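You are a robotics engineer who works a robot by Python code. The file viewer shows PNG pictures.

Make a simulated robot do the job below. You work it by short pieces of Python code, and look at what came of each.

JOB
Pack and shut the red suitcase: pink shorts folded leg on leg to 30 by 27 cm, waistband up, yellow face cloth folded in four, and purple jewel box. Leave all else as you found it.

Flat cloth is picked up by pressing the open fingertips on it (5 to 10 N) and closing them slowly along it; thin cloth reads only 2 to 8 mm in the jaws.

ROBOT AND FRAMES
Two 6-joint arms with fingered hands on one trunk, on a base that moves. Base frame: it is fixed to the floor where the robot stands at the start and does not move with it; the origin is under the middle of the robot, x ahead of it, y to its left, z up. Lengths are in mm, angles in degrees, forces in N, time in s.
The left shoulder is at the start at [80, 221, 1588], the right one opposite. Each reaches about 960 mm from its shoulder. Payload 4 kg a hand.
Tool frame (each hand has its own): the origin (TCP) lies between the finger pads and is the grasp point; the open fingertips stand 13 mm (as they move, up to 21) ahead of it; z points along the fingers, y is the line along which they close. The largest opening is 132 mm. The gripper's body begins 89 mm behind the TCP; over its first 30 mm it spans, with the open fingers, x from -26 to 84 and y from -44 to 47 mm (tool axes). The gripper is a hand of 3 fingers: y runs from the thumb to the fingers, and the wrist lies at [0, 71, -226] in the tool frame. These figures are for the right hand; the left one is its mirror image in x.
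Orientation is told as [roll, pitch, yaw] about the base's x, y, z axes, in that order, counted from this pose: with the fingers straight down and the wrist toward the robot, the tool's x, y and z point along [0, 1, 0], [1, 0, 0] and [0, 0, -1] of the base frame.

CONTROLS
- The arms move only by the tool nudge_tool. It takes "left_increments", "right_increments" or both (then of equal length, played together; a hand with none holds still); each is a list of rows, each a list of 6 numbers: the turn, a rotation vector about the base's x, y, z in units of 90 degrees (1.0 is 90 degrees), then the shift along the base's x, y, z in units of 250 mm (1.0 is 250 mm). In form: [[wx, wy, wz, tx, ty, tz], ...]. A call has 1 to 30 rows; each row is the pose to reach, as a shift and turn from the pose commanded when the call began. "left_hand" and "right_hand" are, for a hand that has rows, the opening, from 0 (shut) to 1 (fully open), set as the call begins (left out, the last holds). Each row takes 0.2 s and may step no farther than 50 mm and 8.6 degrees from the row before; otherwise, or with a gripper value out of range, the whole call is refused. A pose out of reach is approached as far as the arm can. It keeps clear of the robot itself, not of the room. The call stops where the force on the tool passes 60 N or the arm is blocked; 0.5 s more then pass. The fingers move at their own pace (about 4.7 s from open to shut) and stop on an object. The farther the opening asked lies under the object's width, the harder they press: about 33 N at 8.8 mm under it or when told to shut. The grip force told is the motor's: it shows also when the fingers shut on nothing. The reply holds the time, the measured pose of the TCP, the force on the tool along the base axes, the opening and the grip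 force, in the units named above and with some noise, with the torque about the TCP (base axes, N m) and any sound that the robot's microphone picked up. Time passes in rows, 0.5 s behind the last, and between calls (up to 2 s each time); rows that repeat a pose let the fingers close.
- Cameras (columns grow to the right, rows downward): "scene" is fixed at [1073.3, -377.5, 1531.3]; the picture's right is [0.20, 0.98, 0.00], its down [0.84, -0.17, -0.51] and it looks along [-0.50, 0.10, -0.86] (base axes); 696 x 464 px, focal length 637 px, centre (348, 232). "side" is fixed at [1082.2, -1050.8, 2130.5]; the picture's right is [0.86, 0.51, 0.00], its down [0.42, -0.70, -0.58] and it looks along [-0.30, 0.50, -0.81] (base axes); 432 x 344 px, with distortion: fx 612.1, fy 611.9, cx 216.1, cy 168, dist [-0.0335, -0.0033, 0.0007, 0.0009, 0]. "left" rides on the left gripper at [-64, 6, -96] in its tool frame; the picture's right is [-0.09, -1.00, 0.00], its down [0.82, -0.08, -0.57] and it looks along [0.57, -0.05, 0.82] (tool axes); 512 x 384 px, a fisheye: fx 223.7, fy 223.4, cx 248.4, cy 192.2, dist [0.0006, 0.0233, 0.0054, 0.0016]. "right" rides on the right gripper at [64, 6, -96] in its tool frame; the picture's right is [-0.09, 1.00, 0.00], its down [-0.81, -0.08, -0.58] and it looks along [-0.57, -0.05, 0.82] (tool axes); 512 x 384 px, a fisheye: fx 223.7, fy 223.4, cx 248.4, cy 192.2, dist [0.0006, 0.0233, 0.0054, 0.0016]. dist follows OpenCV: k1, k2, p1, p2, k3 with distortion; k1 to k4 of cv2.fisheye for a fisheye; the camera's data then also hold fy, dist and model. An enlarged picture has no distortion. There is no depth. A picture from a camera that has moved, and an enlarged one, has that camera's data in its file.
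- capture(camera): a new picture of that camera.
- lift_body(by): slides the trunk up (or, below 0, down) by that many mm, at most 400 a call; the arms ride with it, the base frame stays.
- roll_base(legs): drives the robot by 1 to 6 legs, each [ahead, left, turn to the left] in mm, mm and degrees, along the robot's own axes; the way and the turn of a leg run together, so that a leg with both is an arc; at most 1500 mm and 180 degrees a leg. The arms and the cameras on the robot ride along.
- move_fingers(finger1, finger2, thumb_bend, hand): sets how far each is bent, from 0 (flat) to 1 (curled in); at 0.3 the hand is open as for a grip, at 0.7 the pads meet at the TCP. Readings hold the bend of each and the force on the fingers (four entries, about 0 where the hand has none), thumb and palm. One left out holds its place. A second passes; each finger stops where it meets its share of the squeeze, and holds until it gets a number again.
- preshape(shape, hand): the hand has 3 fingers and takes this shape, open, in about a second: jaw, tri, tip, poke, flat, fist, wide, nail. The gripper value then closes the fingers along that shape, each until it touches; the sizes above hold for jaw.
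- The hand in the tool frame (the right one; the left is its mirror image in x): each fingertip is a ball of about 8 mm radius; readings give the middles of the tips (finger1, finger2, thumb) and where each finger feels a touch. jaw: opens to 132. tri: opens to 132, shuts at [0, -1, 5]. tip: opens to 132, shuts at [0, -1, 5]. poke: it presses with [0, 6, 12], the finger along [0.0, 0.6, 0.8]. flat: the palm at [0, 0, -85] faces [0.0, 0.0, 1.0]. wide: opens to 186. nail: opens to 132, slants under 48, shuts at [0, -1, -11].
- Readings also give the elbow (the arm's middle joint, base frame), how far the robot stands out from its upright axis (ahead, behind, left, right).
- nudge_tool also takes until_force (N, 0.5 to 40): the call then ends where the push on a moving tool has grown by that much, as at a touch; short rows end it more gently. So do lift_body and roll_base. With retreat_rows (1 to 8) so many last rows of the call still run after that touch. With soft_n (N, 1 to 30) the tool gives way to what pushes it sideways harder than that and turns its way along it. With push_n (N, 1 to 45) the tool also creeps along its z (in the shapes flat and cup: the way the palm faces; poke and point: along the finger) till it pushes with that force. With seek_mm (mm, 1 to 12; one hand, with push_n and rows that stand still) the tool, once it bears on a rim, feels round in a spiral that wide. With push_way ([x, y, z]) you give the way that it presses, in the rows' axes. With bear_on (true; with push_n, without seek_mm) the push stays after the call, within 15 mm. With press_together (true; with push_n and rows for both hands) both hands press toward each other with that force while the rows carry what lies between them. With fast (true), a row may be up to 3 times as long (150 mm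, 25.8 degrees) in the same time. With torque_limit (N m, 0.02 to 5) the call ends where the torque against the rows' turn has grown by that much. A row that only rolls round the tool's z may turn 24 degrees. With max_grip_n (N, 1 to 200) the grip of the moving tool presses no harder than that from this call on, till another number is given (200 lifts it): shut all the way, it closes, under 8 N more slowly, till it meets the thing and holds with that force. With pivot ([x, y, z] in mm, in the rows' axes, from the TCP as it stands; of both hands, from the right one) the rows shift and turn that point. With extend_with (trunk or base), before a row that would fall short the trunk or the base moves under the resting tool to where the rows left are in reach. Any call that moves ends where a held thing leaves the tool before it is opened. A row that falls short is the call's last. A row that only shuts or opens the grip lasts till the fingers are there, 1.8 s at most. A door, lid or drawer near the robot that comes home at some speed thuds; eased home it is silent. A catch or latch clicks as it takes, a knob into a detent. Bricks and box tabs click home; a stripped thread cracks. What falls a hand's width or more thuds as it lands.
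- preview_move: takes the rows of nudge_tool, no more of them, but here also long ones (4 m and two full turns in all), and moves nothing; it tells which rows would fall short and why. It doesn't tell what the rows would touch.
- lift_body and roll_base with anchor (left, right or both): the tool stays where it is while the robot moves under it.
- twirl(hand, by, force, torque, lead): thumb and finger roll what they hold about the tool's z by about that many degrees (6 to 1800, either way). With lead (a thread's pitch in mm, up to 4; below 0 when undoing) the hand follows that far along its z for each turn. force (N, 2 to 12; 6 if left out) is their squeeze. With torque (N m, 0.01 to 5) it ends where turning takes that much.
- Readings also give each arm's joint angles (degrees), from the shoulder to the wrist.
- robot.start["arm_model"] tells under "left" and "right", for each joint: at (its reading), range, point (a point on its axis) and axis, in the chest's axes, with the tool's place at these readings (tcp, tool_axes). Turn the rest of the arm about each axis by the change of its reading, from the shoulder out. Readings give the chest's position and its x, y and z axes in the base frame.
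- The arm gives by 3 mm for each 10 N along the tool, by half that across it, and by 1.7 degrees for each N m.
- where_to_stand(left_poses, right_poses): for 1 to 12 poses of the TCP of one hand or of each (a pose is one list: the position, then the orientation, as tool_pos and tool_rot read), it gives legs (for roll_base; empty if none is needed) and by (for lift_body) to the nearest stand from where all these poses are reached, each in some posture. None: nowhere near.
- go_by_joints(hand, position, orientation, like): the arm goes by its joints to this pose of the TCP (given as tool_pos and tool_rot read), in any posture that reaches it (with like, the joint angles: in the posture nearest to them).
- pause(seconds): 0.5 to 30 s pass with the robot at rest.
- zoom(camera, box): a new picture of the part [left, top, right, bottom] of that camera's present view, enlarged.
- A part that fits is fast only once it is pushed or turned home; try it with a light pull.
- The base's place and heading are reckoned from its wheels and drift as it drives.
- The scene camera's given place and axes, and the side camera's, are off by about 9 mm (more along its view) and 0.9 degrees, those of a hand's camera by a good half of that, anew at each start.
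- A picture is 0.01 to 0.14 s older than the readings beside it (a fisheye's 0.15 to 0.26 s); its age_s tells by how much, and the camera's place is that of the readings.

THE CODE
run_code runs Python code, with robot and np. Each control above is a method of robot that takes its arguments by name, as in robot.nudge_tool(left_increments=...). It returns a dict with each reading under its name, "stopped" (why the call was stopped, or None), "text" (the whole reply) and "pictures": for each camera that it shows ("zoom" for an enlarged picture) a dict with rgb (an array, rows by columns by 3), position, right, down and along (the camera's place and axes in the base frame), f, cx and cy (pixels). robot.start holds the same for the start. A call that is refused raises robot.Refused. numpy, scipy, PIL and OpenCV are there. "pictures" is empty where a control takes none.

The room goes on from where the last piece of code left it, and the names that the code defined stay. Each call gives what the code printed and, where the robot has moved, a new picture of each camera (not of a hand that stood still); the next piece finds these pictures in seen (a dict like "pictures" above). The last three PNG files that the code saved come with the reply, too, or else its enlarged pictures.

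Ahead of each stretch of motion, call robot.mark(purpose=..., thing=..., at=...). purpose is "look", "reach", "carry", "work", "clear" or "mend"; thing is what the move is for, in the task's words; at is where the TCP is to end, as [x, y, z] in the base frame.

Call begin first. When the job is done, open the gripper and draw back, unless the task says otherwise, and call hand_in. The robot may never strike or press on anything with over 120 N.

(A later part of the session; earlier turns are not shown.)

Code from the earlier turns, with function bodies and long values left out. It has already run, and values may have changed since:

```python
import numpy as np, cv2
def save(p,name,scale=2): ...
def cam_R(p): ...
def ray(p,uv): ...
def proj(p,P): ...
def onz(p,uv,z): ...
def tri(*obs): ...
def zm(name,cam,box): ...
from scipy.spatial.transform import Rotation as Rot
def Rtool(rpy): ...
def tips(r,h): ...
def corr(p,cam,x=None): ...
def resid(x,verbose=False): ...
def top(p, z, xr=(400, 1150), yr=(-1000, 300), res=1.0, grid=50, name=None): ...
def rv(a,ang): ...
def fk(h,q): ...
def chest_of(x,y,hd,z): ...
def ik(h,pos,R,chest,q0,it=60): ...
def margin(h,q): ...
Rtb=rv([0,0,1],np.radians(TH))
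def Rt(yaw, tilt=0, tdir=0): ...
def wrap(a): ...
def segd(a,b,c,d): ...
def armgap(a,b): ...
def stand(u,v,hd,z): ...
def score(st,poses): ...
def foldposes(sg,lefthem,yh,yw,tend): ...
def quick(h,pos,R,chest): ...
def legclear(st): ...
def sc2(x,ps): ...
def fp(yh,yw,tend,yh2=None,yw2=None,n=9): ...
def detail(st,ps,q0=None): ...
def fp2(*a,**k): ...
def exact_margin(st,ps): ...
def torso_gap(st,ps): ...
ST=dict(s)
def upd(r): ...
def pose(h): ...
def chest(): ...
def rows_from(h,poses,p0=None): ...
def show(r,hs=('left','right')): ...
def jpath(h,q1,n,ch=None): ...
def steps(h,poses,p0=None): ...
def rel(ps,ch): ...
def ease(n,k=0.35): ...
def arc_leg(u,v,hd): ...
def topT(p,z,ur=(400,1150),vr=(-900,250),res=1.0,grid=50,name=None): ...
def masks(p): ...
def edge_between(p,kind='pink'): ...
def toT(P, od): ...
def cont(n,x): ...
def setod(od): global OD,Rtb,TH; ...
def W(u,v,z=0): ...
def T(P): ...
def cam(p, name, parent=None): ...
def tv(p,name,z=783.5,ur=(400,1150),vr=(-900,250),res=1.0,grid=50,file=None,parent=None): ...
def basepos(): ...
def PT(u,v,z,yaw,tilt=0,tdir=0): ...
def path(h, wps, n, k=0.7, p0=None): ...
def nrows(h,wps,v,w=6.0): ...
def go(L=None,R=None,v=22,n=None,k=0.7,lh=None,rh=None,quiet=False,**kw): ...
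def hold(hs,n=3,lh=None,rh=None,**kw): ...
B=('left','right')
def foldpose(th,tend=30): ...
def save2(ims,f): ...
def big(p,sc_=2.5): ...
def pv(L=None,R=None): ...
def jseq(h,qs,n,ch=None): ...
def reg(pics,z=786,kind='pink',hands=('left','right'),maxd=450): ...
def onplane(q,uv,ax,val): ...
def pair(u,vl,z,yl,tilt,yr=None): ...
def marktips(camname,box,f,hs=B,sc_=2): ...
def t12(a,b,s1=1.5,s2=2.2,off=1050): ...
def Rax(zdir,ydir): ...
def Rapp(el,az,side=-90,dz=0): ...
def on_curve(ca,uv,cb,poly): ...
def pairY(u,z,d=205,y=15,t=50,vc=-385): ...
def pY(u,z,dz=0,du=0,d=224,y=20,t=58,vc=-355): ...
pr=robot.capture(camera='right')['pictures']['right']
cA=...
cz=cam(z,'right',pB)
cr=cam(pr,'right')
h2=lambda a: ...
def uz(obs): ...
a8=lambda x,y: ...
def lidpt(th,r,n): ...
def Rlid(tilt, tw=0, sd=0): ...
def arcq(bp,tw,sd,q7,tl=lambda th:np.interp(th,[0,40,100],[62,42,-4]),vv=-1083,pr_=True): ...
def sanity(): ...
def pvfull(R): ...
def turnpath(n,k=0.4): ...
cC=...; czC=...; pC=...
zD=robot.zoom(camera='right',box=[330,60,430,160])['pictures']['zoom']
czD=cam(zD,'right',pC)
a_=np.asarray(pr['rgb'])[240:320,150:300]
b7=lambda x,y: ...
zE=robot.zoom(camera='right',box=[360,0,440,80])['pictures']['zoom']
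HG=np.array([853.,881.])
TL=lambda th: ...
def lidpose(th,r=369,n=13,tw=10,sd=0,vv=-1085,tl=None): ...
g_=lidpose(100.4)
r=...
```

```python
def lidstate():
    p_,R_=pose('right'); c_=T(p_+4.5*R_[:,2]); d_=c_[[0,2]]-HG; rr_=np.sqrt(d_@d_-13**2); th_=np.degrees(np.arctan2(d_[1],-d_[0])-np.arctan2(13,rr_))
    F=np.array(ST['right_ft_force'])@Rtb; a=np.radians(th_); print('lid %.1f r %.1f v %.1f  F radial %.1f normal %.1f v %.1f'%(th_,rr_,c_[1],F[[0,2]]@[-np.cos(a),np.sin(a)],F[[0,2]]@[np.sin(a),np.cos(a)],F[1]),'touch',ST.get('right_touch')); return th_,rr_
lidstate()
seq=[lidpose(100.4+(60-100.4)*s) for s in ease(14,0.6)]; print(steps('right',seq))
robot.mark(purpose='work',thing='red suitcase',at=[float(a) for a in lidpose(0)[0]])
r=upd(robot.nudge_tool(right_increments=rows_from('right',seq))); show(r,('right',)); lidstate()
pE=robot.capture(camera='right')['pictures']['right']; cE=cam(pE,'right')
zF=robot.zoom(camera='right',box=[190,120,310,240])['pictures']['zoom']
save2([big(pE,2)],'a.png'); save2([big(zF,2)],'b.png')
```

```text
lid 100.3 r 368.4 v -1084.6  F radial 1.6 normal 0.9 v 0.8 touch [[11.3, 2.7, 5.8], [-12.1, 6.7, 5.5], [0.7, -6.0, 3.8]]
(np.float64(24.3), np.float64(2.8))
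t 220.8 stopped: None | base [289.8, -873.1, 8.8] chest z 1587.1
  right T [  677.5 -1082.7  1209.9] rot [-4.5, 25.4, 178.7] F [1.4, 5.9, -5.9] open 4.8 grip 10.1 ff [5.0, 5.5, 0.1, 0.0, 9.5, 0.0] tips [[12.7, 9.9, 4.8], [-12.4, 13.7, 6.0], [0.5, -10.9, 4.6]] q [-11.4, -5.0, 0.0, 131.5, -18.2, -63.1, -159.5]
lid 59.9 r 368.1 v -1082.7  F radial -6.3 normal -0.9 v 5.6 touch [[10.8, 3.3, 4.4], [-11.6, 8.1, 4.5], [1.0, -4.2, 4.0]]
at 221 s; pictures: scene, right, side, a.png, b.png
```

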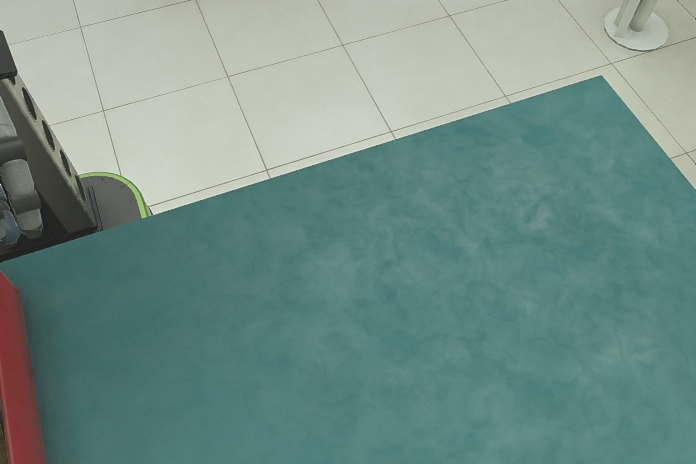

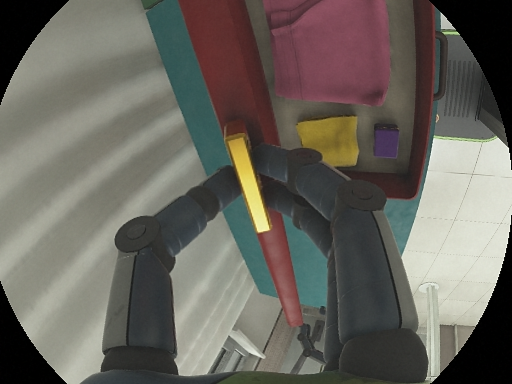

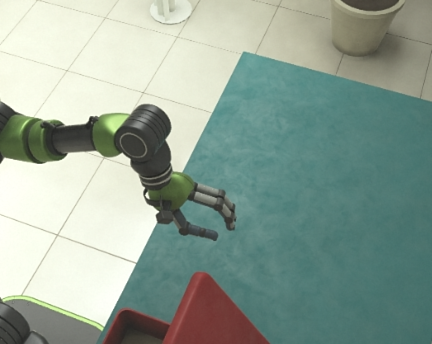

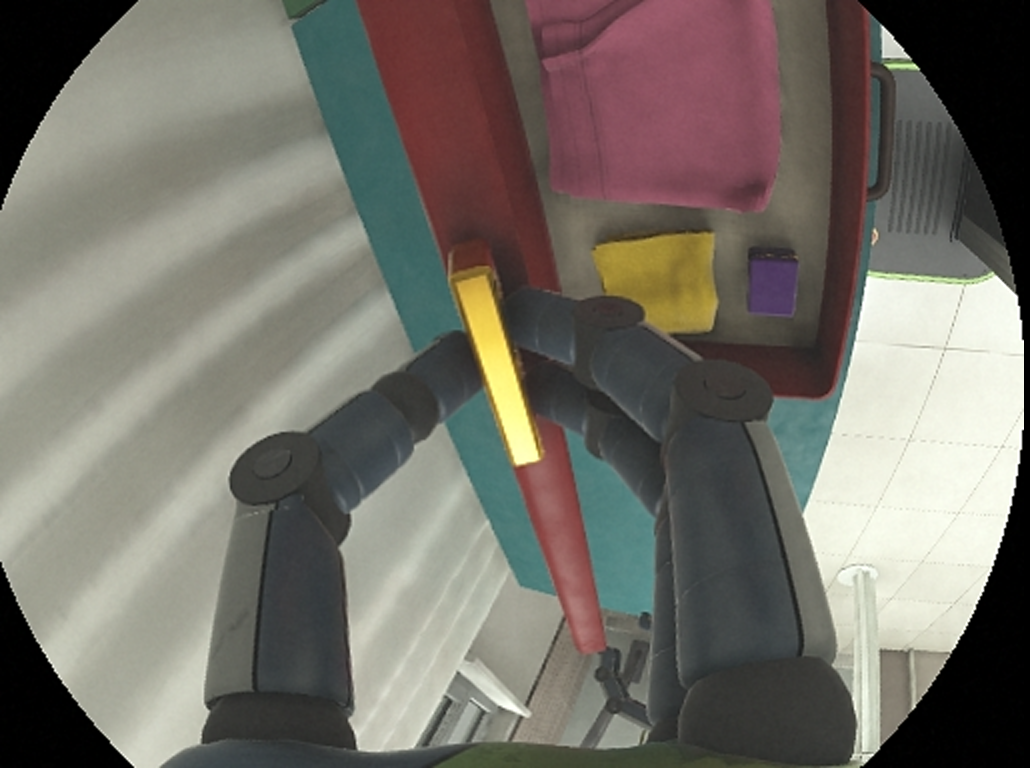

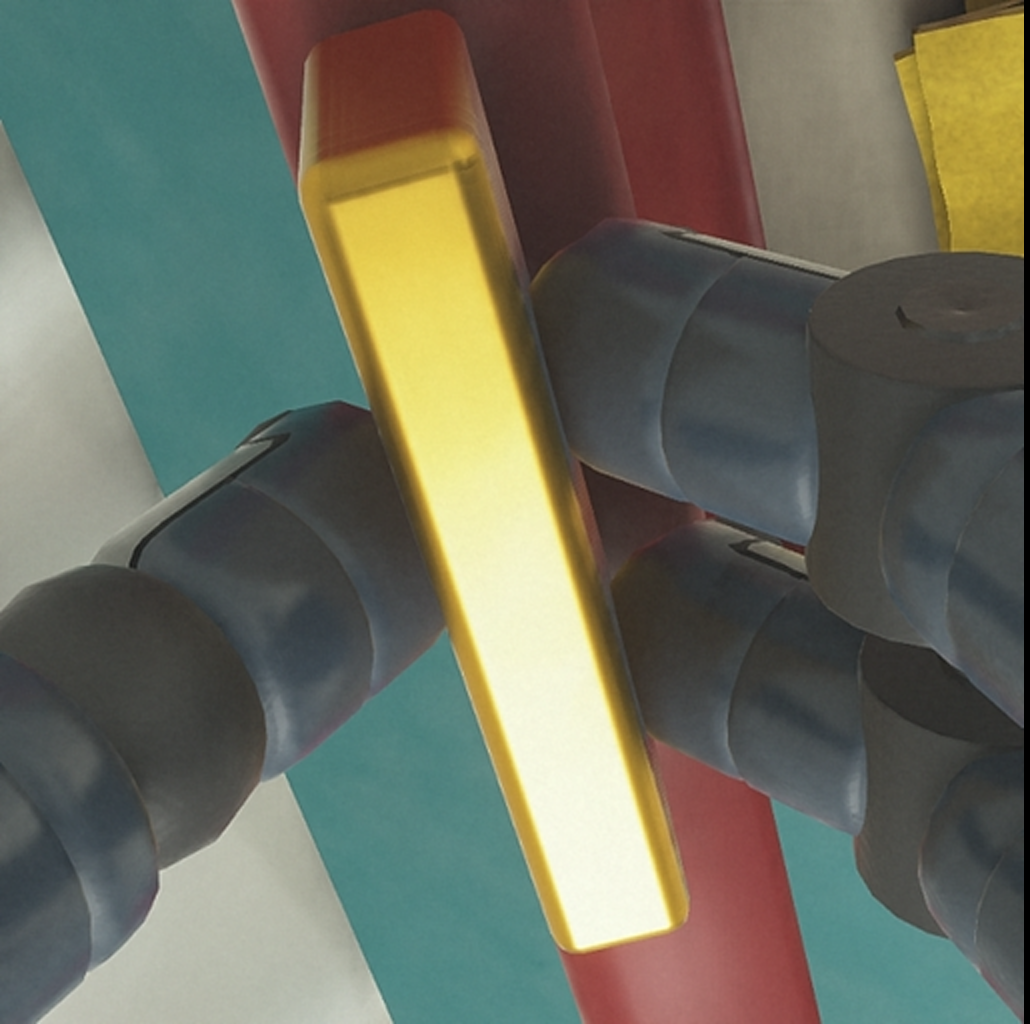

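```python
zG=robot.zoom(camera='right',box=[385,20,495,130])['pictures']['zoom']; czG=cam(zG,'right',pE)
save2([big(zG,2)],'a.png'); print(cE['position'].round())
def tabin(cz_,pxs):
    p_,R_=pose('right')
    return [ray(cz_,px) for px in pxs]
```

```text
[  620. -1144.  1290.]
at 221 s; pictures: a.png
```

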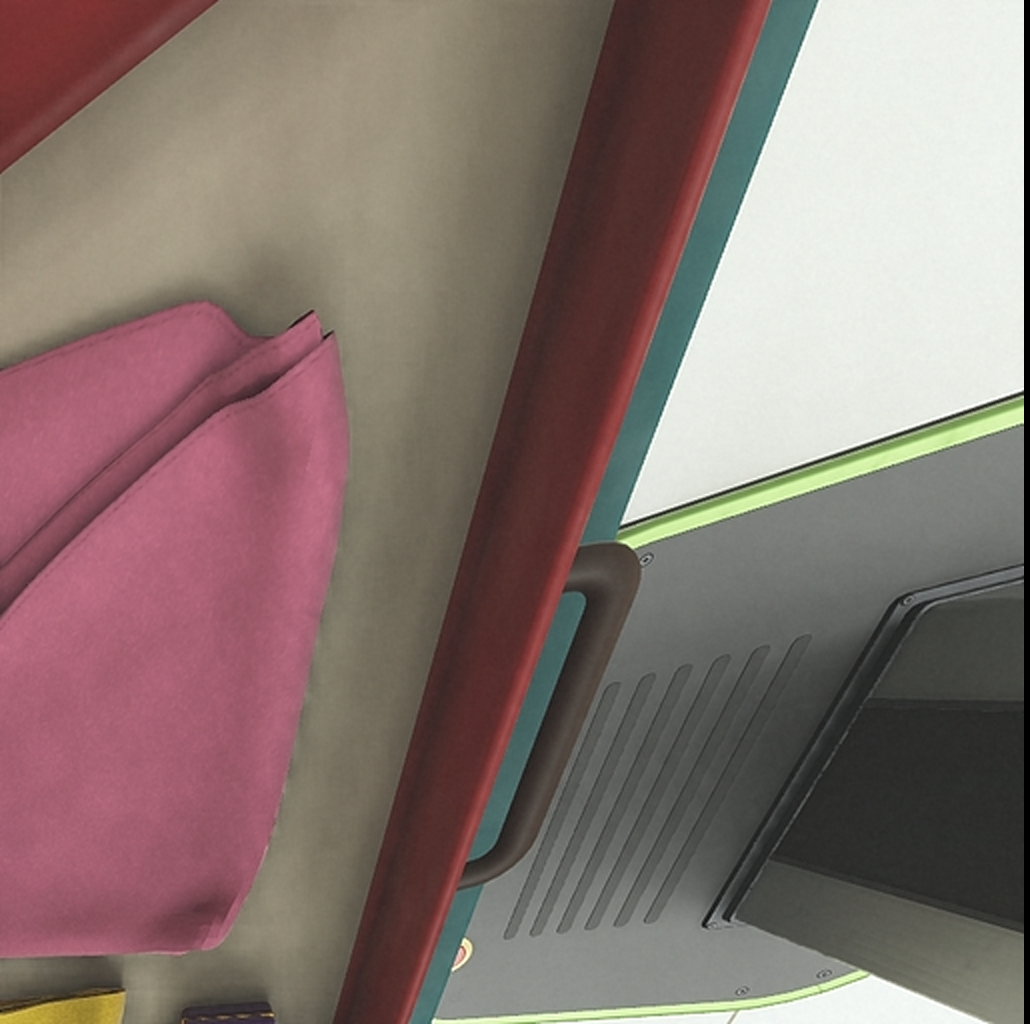

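```python
print('handle outer',uz([(czG,h2((585,715))),(czD,h2((728,100)))]))
print('rim outer',uz([(czG,h2((525,690))),(czD,h2((680,262))),(cr,b7(1030,306))]))
print('floor edge',uz([(czG,h2((440,620))),(czD,h2((490,120))),(cr,b7(1030,45))]))
for z_ in (830,840): print(z_,np.round(onz(czG,[h2((640,570)),h2((525,860)),h2((587,600)),h2((498,848))],z_)))
print('rim line',np.round(onz(czG,[h2((770,0)),h2((580,545)),h2((412,1020))],880),1))
for th in (3,0):
    p_,R_=lidpose(th)
    for nm,q_,rad in (('tip',(0,11,5),8),('dip',(0,28,-13),10),('pip',(0,40,-46),13),('knuckle',(0,30,-100),15)):
        c_=T(p_+R_@np.array(q_)); print(th,nm,c_.round(),'bottom z',round(c_[2]-rad))
```

```text
handle outer (array([457.6, 837.2]), [0.0, 0.0])
rim outer (array([489.7, 868.1]), [0.2, 0.8, 0.6])
floor edge (array([504.1, 782.1]), [0.1, 0.6, 0.6])
830 [[  456. -1135.   830.]
 [  456. -1030.   830.]
 [  468. -1131.   830.]
 [  468. -1038.   830.]]
840 [[  459. -1136.   840.]
 [  460. -1033.   840.]
 [  472. -1131.   840.]
 [  471. -1041.   840.]]
rim line [[  491.5 -1250.8   880. ]
 [  492.  -1149.3   880. ]
 [  493.9  -969.3   880. ]]
3 tip [  481. -1083.   903.] bottom z 895
3 dip [  458. -1080.   895.] bottom z 885
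3 pip [  423. -1078.   898.] bottom z 885
3 knuckle [  378. -1080.   929.] bottom z 914
0 tip [  480. -1083.   884.] bottom z 876
0 dip [  457. -1080.   875.] bottom z 865
0 pip [  422. -1078.   876.] bottom z 863
0 knuckle [  376. -1080.   906.] bottom z 891
at 221 s; pictures: none, as the robot has not moved
```

```python
cmd=seq[-1]
HG=np.array([857.5,874.])
def lidpose2(th,r=374.3,tw=10):
    u_,z_=lidpt(th,r,13); R_=Rlid(TL(th),tw,0); return W(u_,-1085+0.0115*(932-u_),z_)-4.5*R_[:,2],R_
th0,_=lidstate()
seq=[lidpose2(th0+(5-th0)*s) for s in ease(22,0.6)]; print(steps('right',seq,cmd))
rows=rows_from('right',seq,cmd)
t_=robot.preview_move(right_increments=rows)['text']; print(t_[:200])
if t_.startswith('every row'):
    r=upd(robot.nudge_tool(right_increments=rows)); show(r,('right',)); lidstate(); cmd=seq[-1]
    pF=robot.capture(camera='right')['pictures']['right']; cF=cam(pF,'right')
    zF=robot.zoom(camera='right',box=[170,100,350,280])['pictures']['zoom']
    save2([big(pF,2)],'a.png'); save2([big(zF,2)],'b.png')
```

```text
lid 59.8 r 376.4 v -1082.7  F radial -6.3 normal -1.0 v 5.6 touch [[10.8, 3.3, 4.4], [-11.6, 8.1, 4.5], [1.0, -4.2, 4.0]]
(np.float64(21.3), np.float64(2.4))
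every row is in reach
right fingertips at the last pose, as now bent (base frame): [[657.0, -998.0, 908.0], [654.0, -974.0, 908.0], [665.0, -989.0, 929.0]]
t 225.7 stopped: None | base [289.8, -873.1, 8.8] chest z 1587.1
  right T [  480.5 -1080.3   922.4] rot [-20.3, 63.6, 166.8] F [-1.4, -1.0, -1.6] open 5.0 grip 10.5 ff [8.7, 8.4, 0.0, 0.1, 18.5, 0.0] tips [[11.5, 11.0, 6.4], [-12.2, 15.2, 6.6], [0.5, -10.9, 4.6]] q [-65.3, -26.1, 0.0, 67.8, -113.7, -89.3, -30.0]
lid 5.1 r 375.6 v -1080.3  F radial 1.4 normal -1.7 v -0.8 touch [[12.1, 6.6, 4.0], [-12.1, 10.3, 4.9], [4.0, -11.4, 13.6]]
at 226 s; pictures: scene, right, side, a.png, b.png
```

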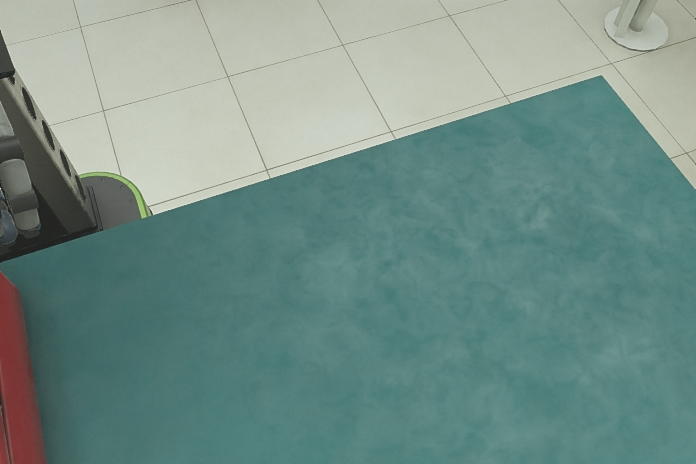

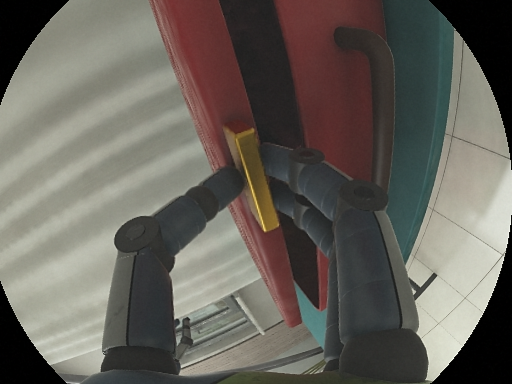

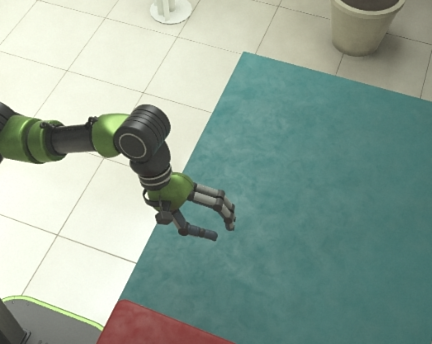

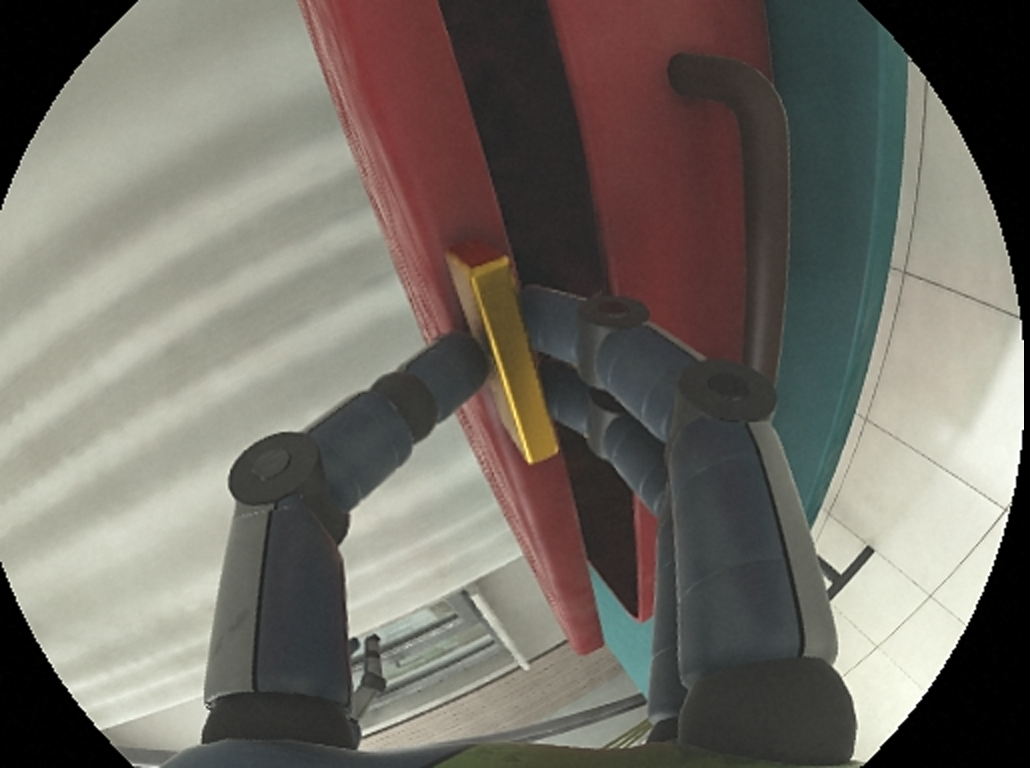

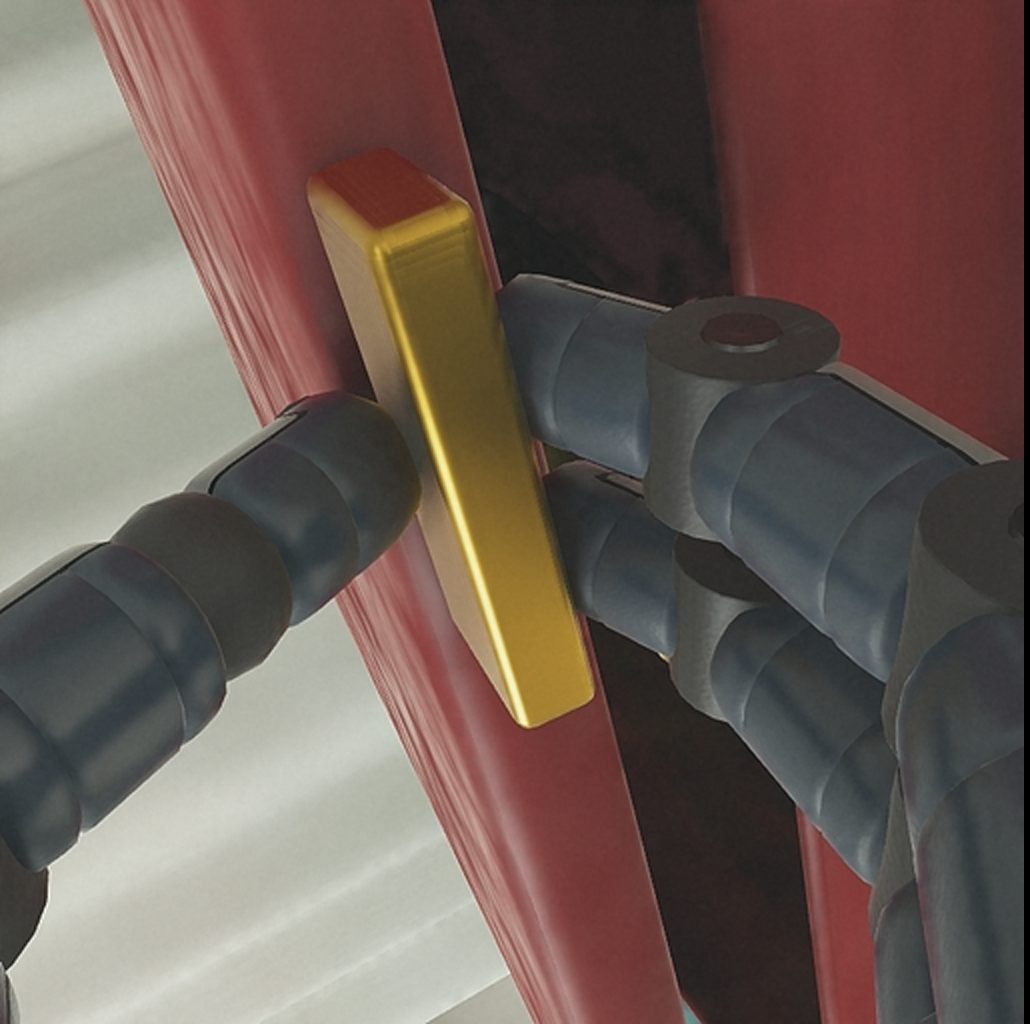

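```python
seq=[lidpose2(th) for th in np.linspace(5,-1.5,11)[1:]]; print(steps('right',seq,cmd))
r=upd(robot.nudge_tool(right_increments=rows_from('right',seq,cmd),until_force=7)); show(r,('right',)); lidstate()
print([l for l in r['text'].split('\n') if not l.startswith(('left_','right_'))])
pG=robot.capture(camera='right')['pictures']['right']; cG=cam(pG,'right')
zF=robot.zoom(camera='right',box=[170,100,350,280])['pictures']['zoom']
save2([big(pG,2)],'a.png'); save2([big(zF,2)],'b.png')
```

```text
(np.float64(4.3), np.float64(0.4))
t 228.1 stopped: stopped in row 10 (right hand): the force on the tool changed by as much as was asked; the commanded pose now lies on the row's line, as far along as the tool got | base [289.8, -873.1, 8.8] chest z 1587.0
  right T [  477.7 -1080.1   891.6] rot [-23.6, 67.0, 163.6] F [-2.4, -1.3, -1.5] open 6.7 grip 9.6 ff [5.9, 6.9, 0.0, 0.1, 13.5, 0.0] tips [[11.5, 11.0, 6.4], [-11.8, 14.2, 6.1], [1.0, -11.3, 3.2]] q [-69.1, -17.9, 0.0, 49.5, -111.9, -98.5, -21.4]
lid 0.5 r 375.7 v -1080.1  F radial 2.6 normal -1.5 v -0.9 touch [[11.0, 5.2, 2.9], [-11.9, 9.1, 3.8], [3.7, -12.6, 13.3]]
['clock: 228.1', "right joints allow a turn about the tool's z of: [190.0, -30.0]", 'trunk travel left (down, up): [-840.0, 0.0]', 'robot x, y, heading: [289.8, -873.1, 8.8]', 'stands out: [570.0, 290.0, 300.0, 380.0]', 'chest position: [290.8, -874.9, 1587.0]', 'chest axes: [[0.9879, 0.1549, -0.0009], [-0.1549, 0.9879, 0.0003], [0.001, -0.0002, 1.0]]', "stopped in row 10 (right hand): the force on the tool changed by as much as was asked; the commanded pose now lies on the row's line, as far along as the tool got"]
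at 228 s; pictures: scene, right, side, a.png, b.png
```

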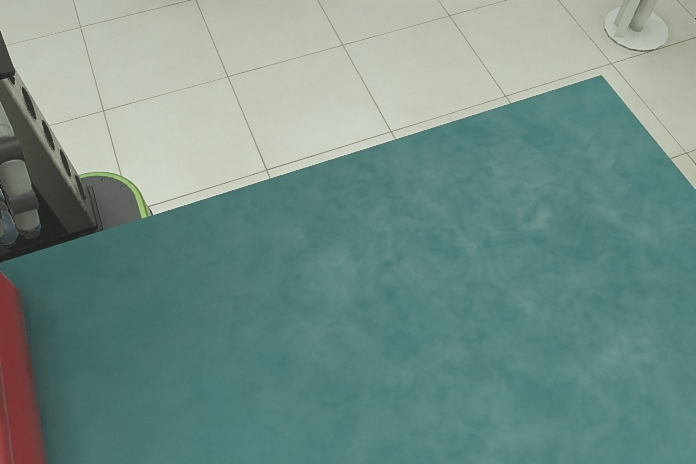

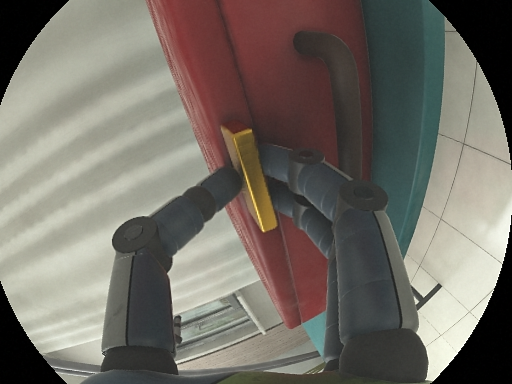

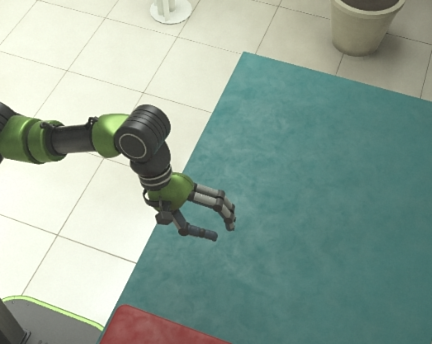

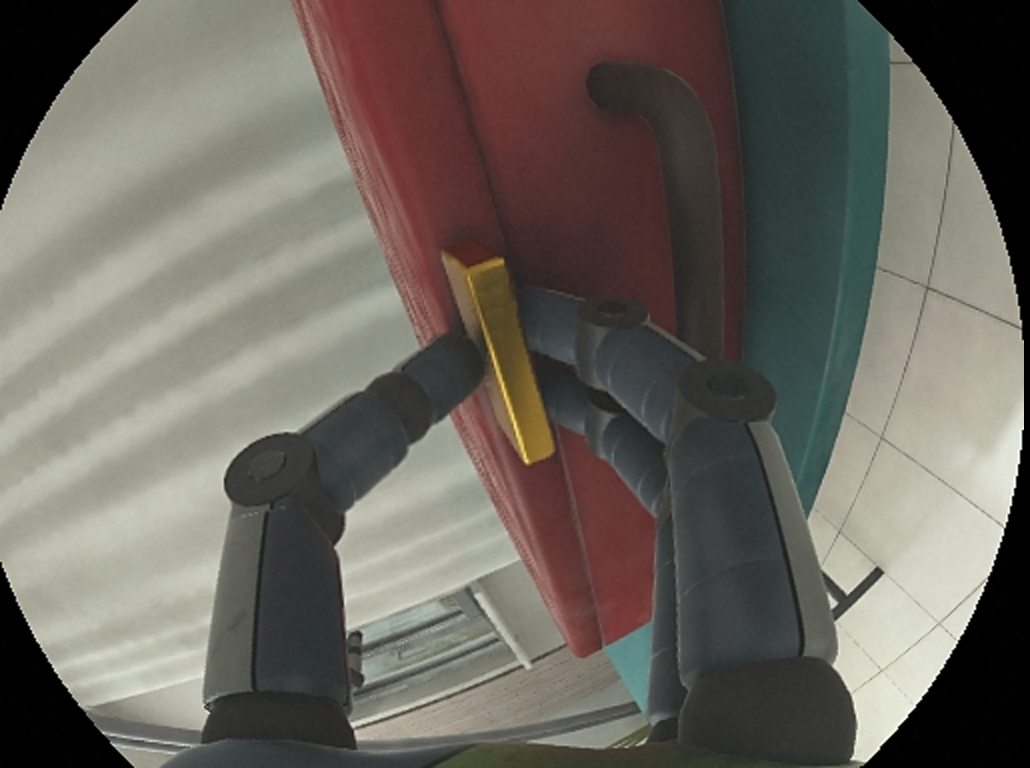

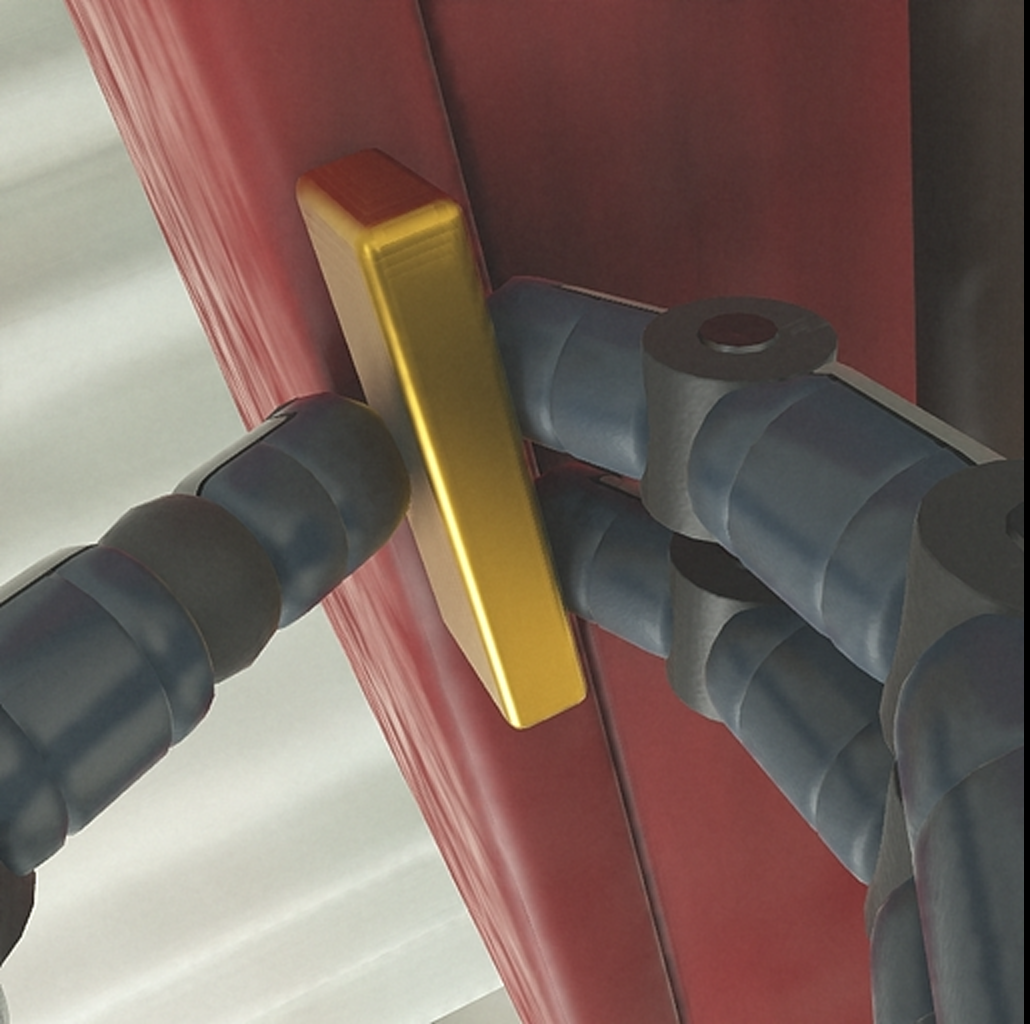

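```python
z1=robot.zoom(camera='right',box=[170,0,300,130])['pictures']['zoom']
z2=robot.zoom(camera='right',box=[260,250,345,335])['pictures']['zoom']
z3=robot.zoom(camera='side',box=[90,280,190,344])['pictures']['zoom']
pl3=robot.capture(camera='left')['pictures']['left']
save2([big(z1,1.5),big(z2,1.5)],'a.png'); save2([big(z3,1.5)],'b.png'); save2([big(pl3,2)],'c.png')
```

```text
at 228 s; pictures: a.png, b.png, c.png
```

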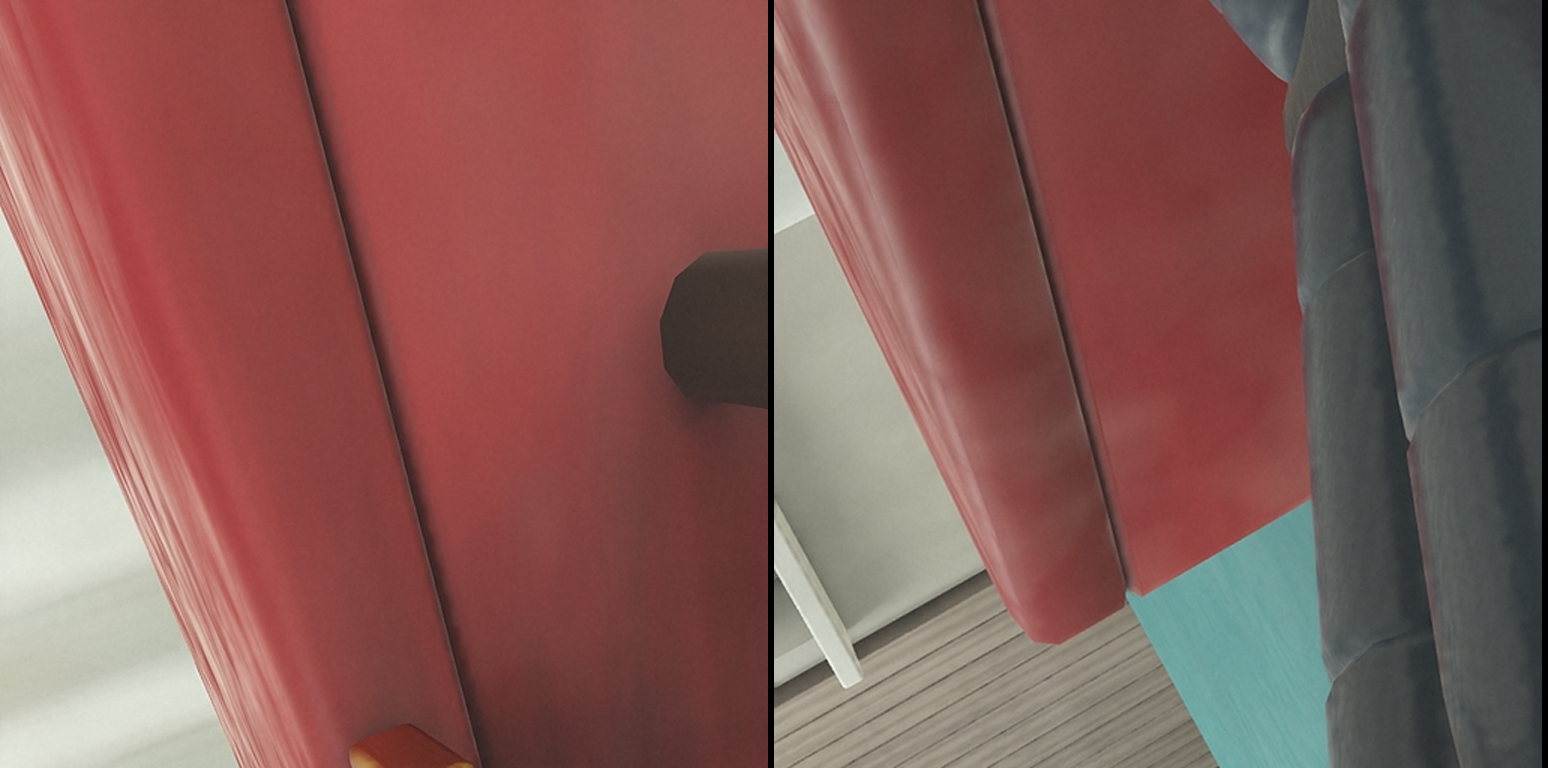

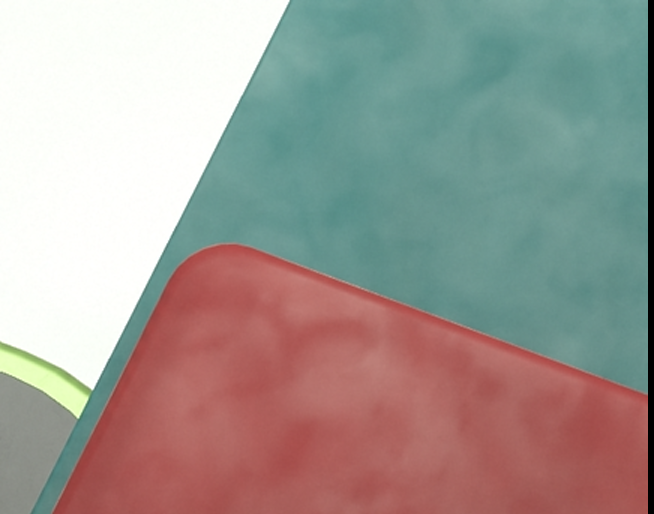

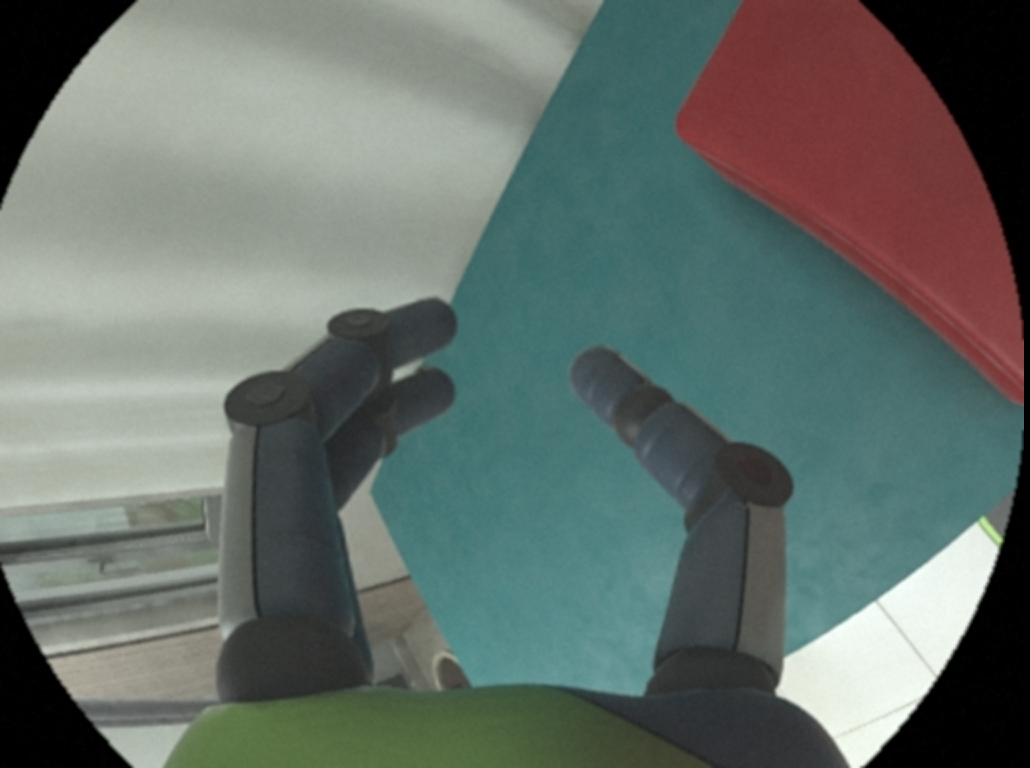

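```python
pN,RN=pose('right'); tN=T(pN)
def rp(du,dz,tl): return W(tN[0]+du,tN[1],tN[2]+dz),Rlid(tl,10,0)
tl0=67.6
prof=[(-0.5,0,0),(-3,0,0),(-9,0,0),(-19,0,0),(-30,2,-0.5),(-39,10,-2),(-45,24,-5),(-48,42,-9),(-50,62,-13),(-51,82,-17),(-52,100,-21),(-52,116,-24),(-52,128,-26.5),(-52,136,-28),(-52,139,-28.5)]
seq=[(rp(a,b,0)[0],Rot.from_matrix(Rlid(tl0+c,10,0)@Rlid(tl0,10,0).T).as_matrix()@RN) for a,b,c in prof]
print(steps('right',seq)); t_=pvfull(seq); print(t_)
if t_.startswith('every row'):
    robot.mark(purpose='clear',thing='red suitcase',at=[float(a) for a in seq[-1][0]])
    r=upd(robot.nudge_tool(right_increments=rows_from('right',seq),left_increments=[[0]*6]*len(seq),right_hand=1.0,left_hand=1.0)); show(r,B)
    pH=robot.capture(camera='right')['pictures']['right']; cH=cam(pH,'right')
    save2([big(pH,2)],'a.png')
```

```text
(np.float64(20.1), np.float64(4.0))
every row is in reach
t 234.0 stopped: None | base [289.8, -873.1, 8.8] chest z 1587.1
  left T [ 680.  -690.3 1136.9] rot [-25.9, -50.3, 41.3] F [1.3, 0.8, 0.9] open 131.2 grip 0.0 ff [0.0, 0.1, 0.0, 0.0, 0.0, 0.0] tips [[-12.3, 74.1, 5.0], [12.4, 73.3, 5.0], [-0.4, -75.3, 4.1]] q [4.7, -7.6, 0.0, 122.7, 14.2, -99.2, 13.3]
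  right T [  426.7 -1080.1  1030.5] rot [-8.3, 39.0, 176.2] F [0.7, -0.9, -0.8] open 131.2 grip 0.0 ff [0.0, 0.0, 0.0, 0.0, 0.1, 0.1] tips [[12.3, 73.5, 4.6], [-11.3, 73.4, 5.5], [0.3, -74.9, 4.6]] q [-80.2, -47.0, 0.0, 118.6, -81.1, -83.3, -65.9]
at 234 s; pictures: scene, right, left, side, a.png
```

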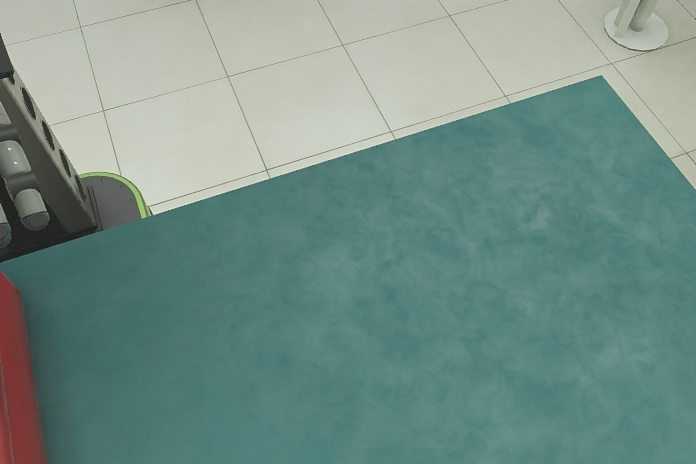

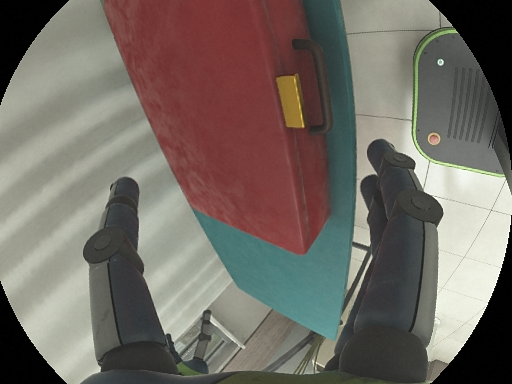

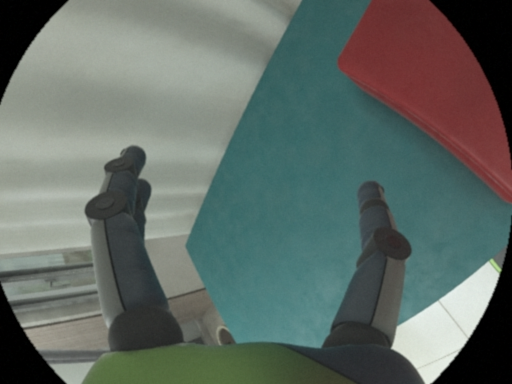

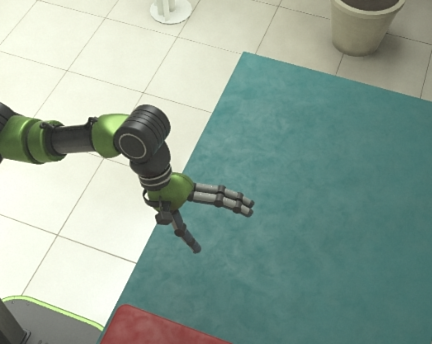

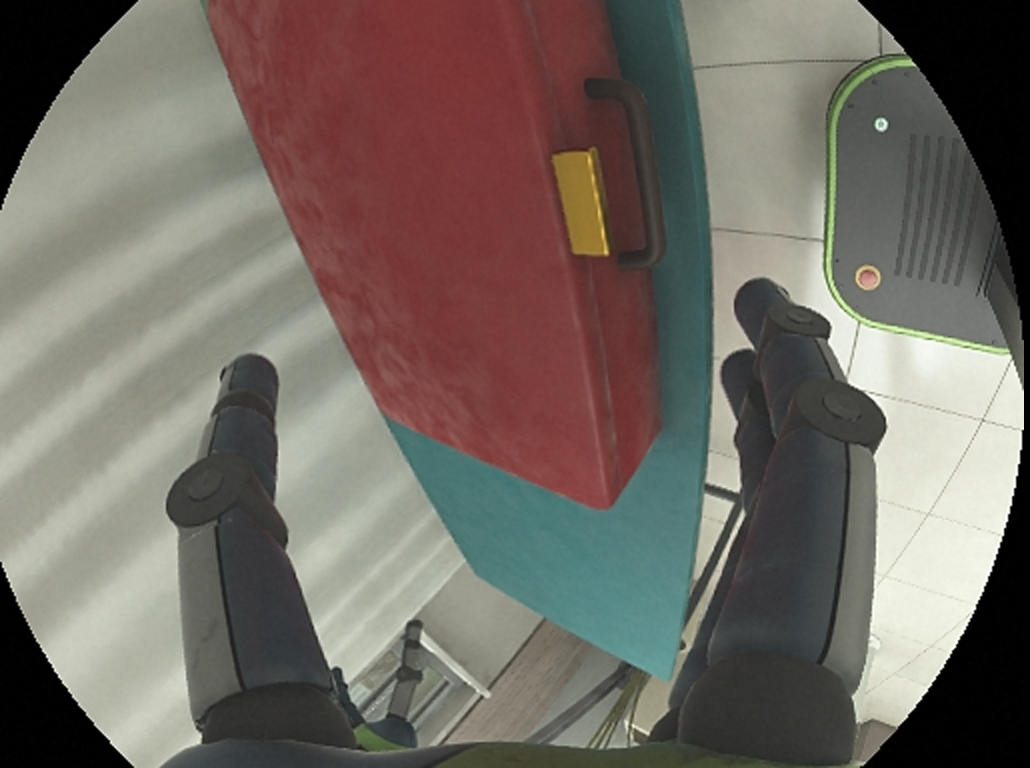

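```python
z1=robot.zoom(camera='right',box=[240,20,350,130])['pictures']['zoom']
z2=robot.zoom(camera='right',box=[265,175,350,260])['pictures']['zoom']; cz2=cam(z2,'right',pH)
z3=robot.zoom(camera='left',box=[330,40,490,200])['pictures']['zoom']
z4=robot.zoom(camera='scene',box=[0,260,120,464])['pictures']['zoom']
save2([big(z1,1.5),big(z2,1.5)],'a.png'); save2([big(z3,1.5),big(z4,1.5)],'b.png')
print('front-left foot',np.round(onz(cH,h2((661,428)),780.4)),'tab tip',np.round(onz(cH,[h2((596,150)),h2((608,254))],892)))
```

```text
front-left foot [[ 500. -814.  780.]] tab tip [[  465. -1110.   892.]
 [  470. -1052.   892.]]
at 234 s; pictures: a.png, b.png
```

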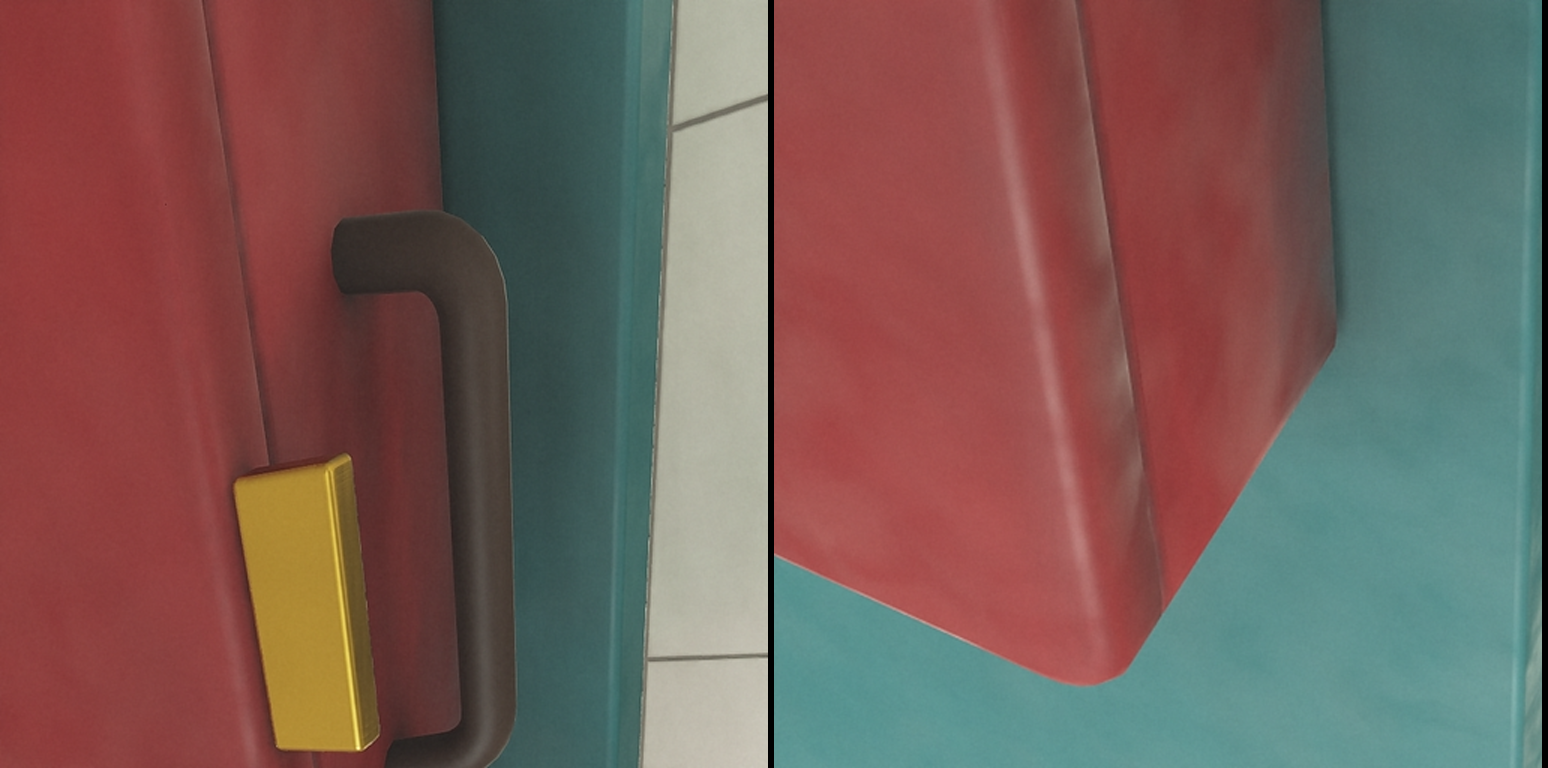

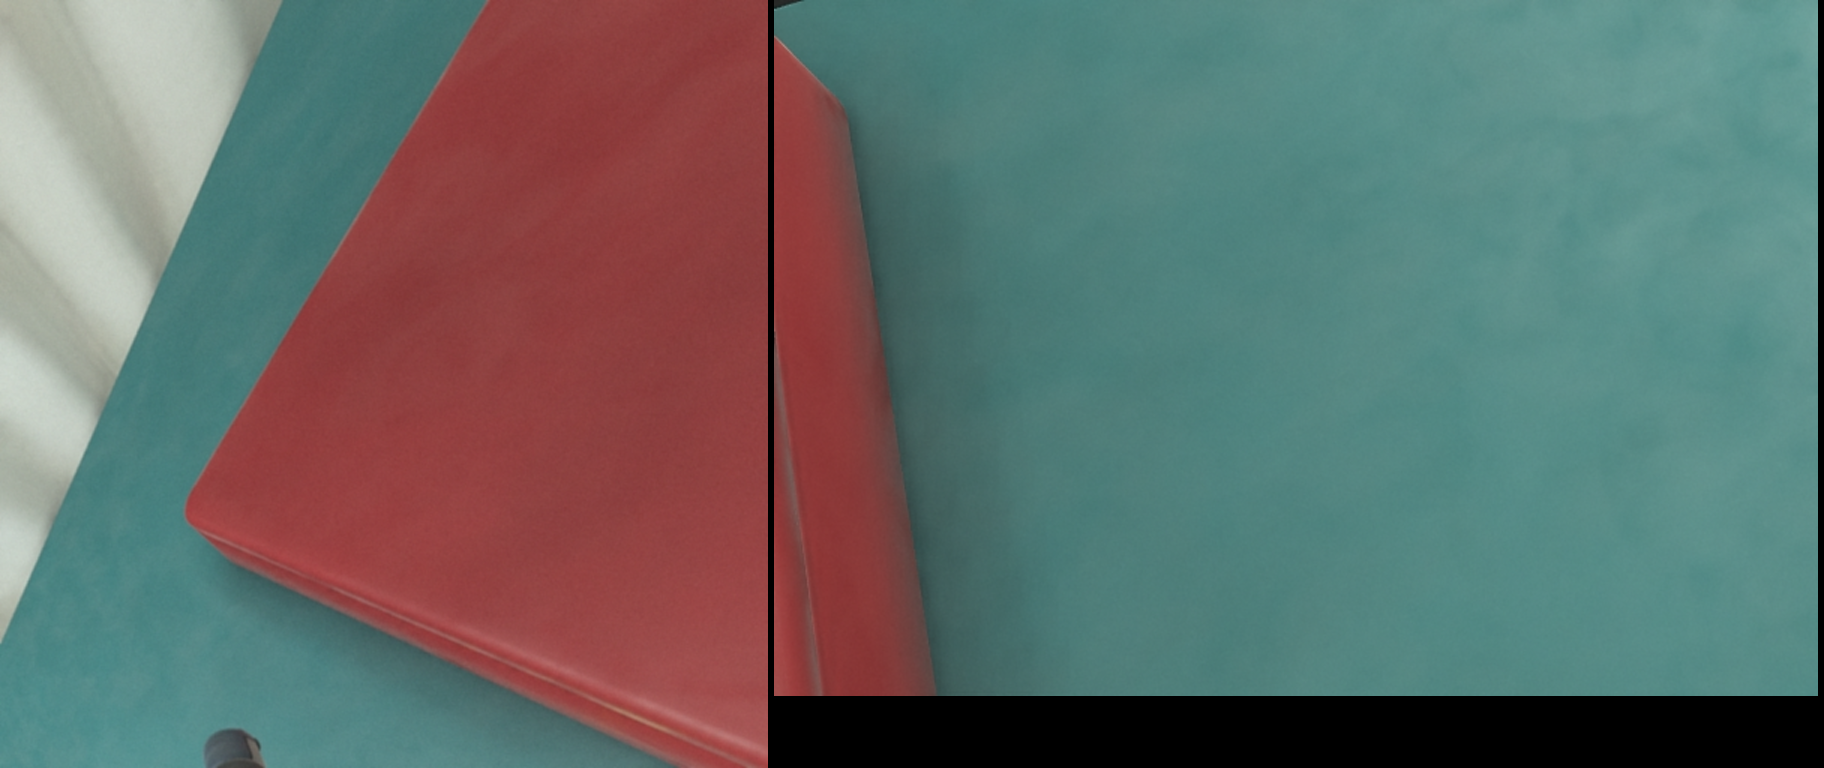

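Request:
hand_in()

```text
Handed in.
```

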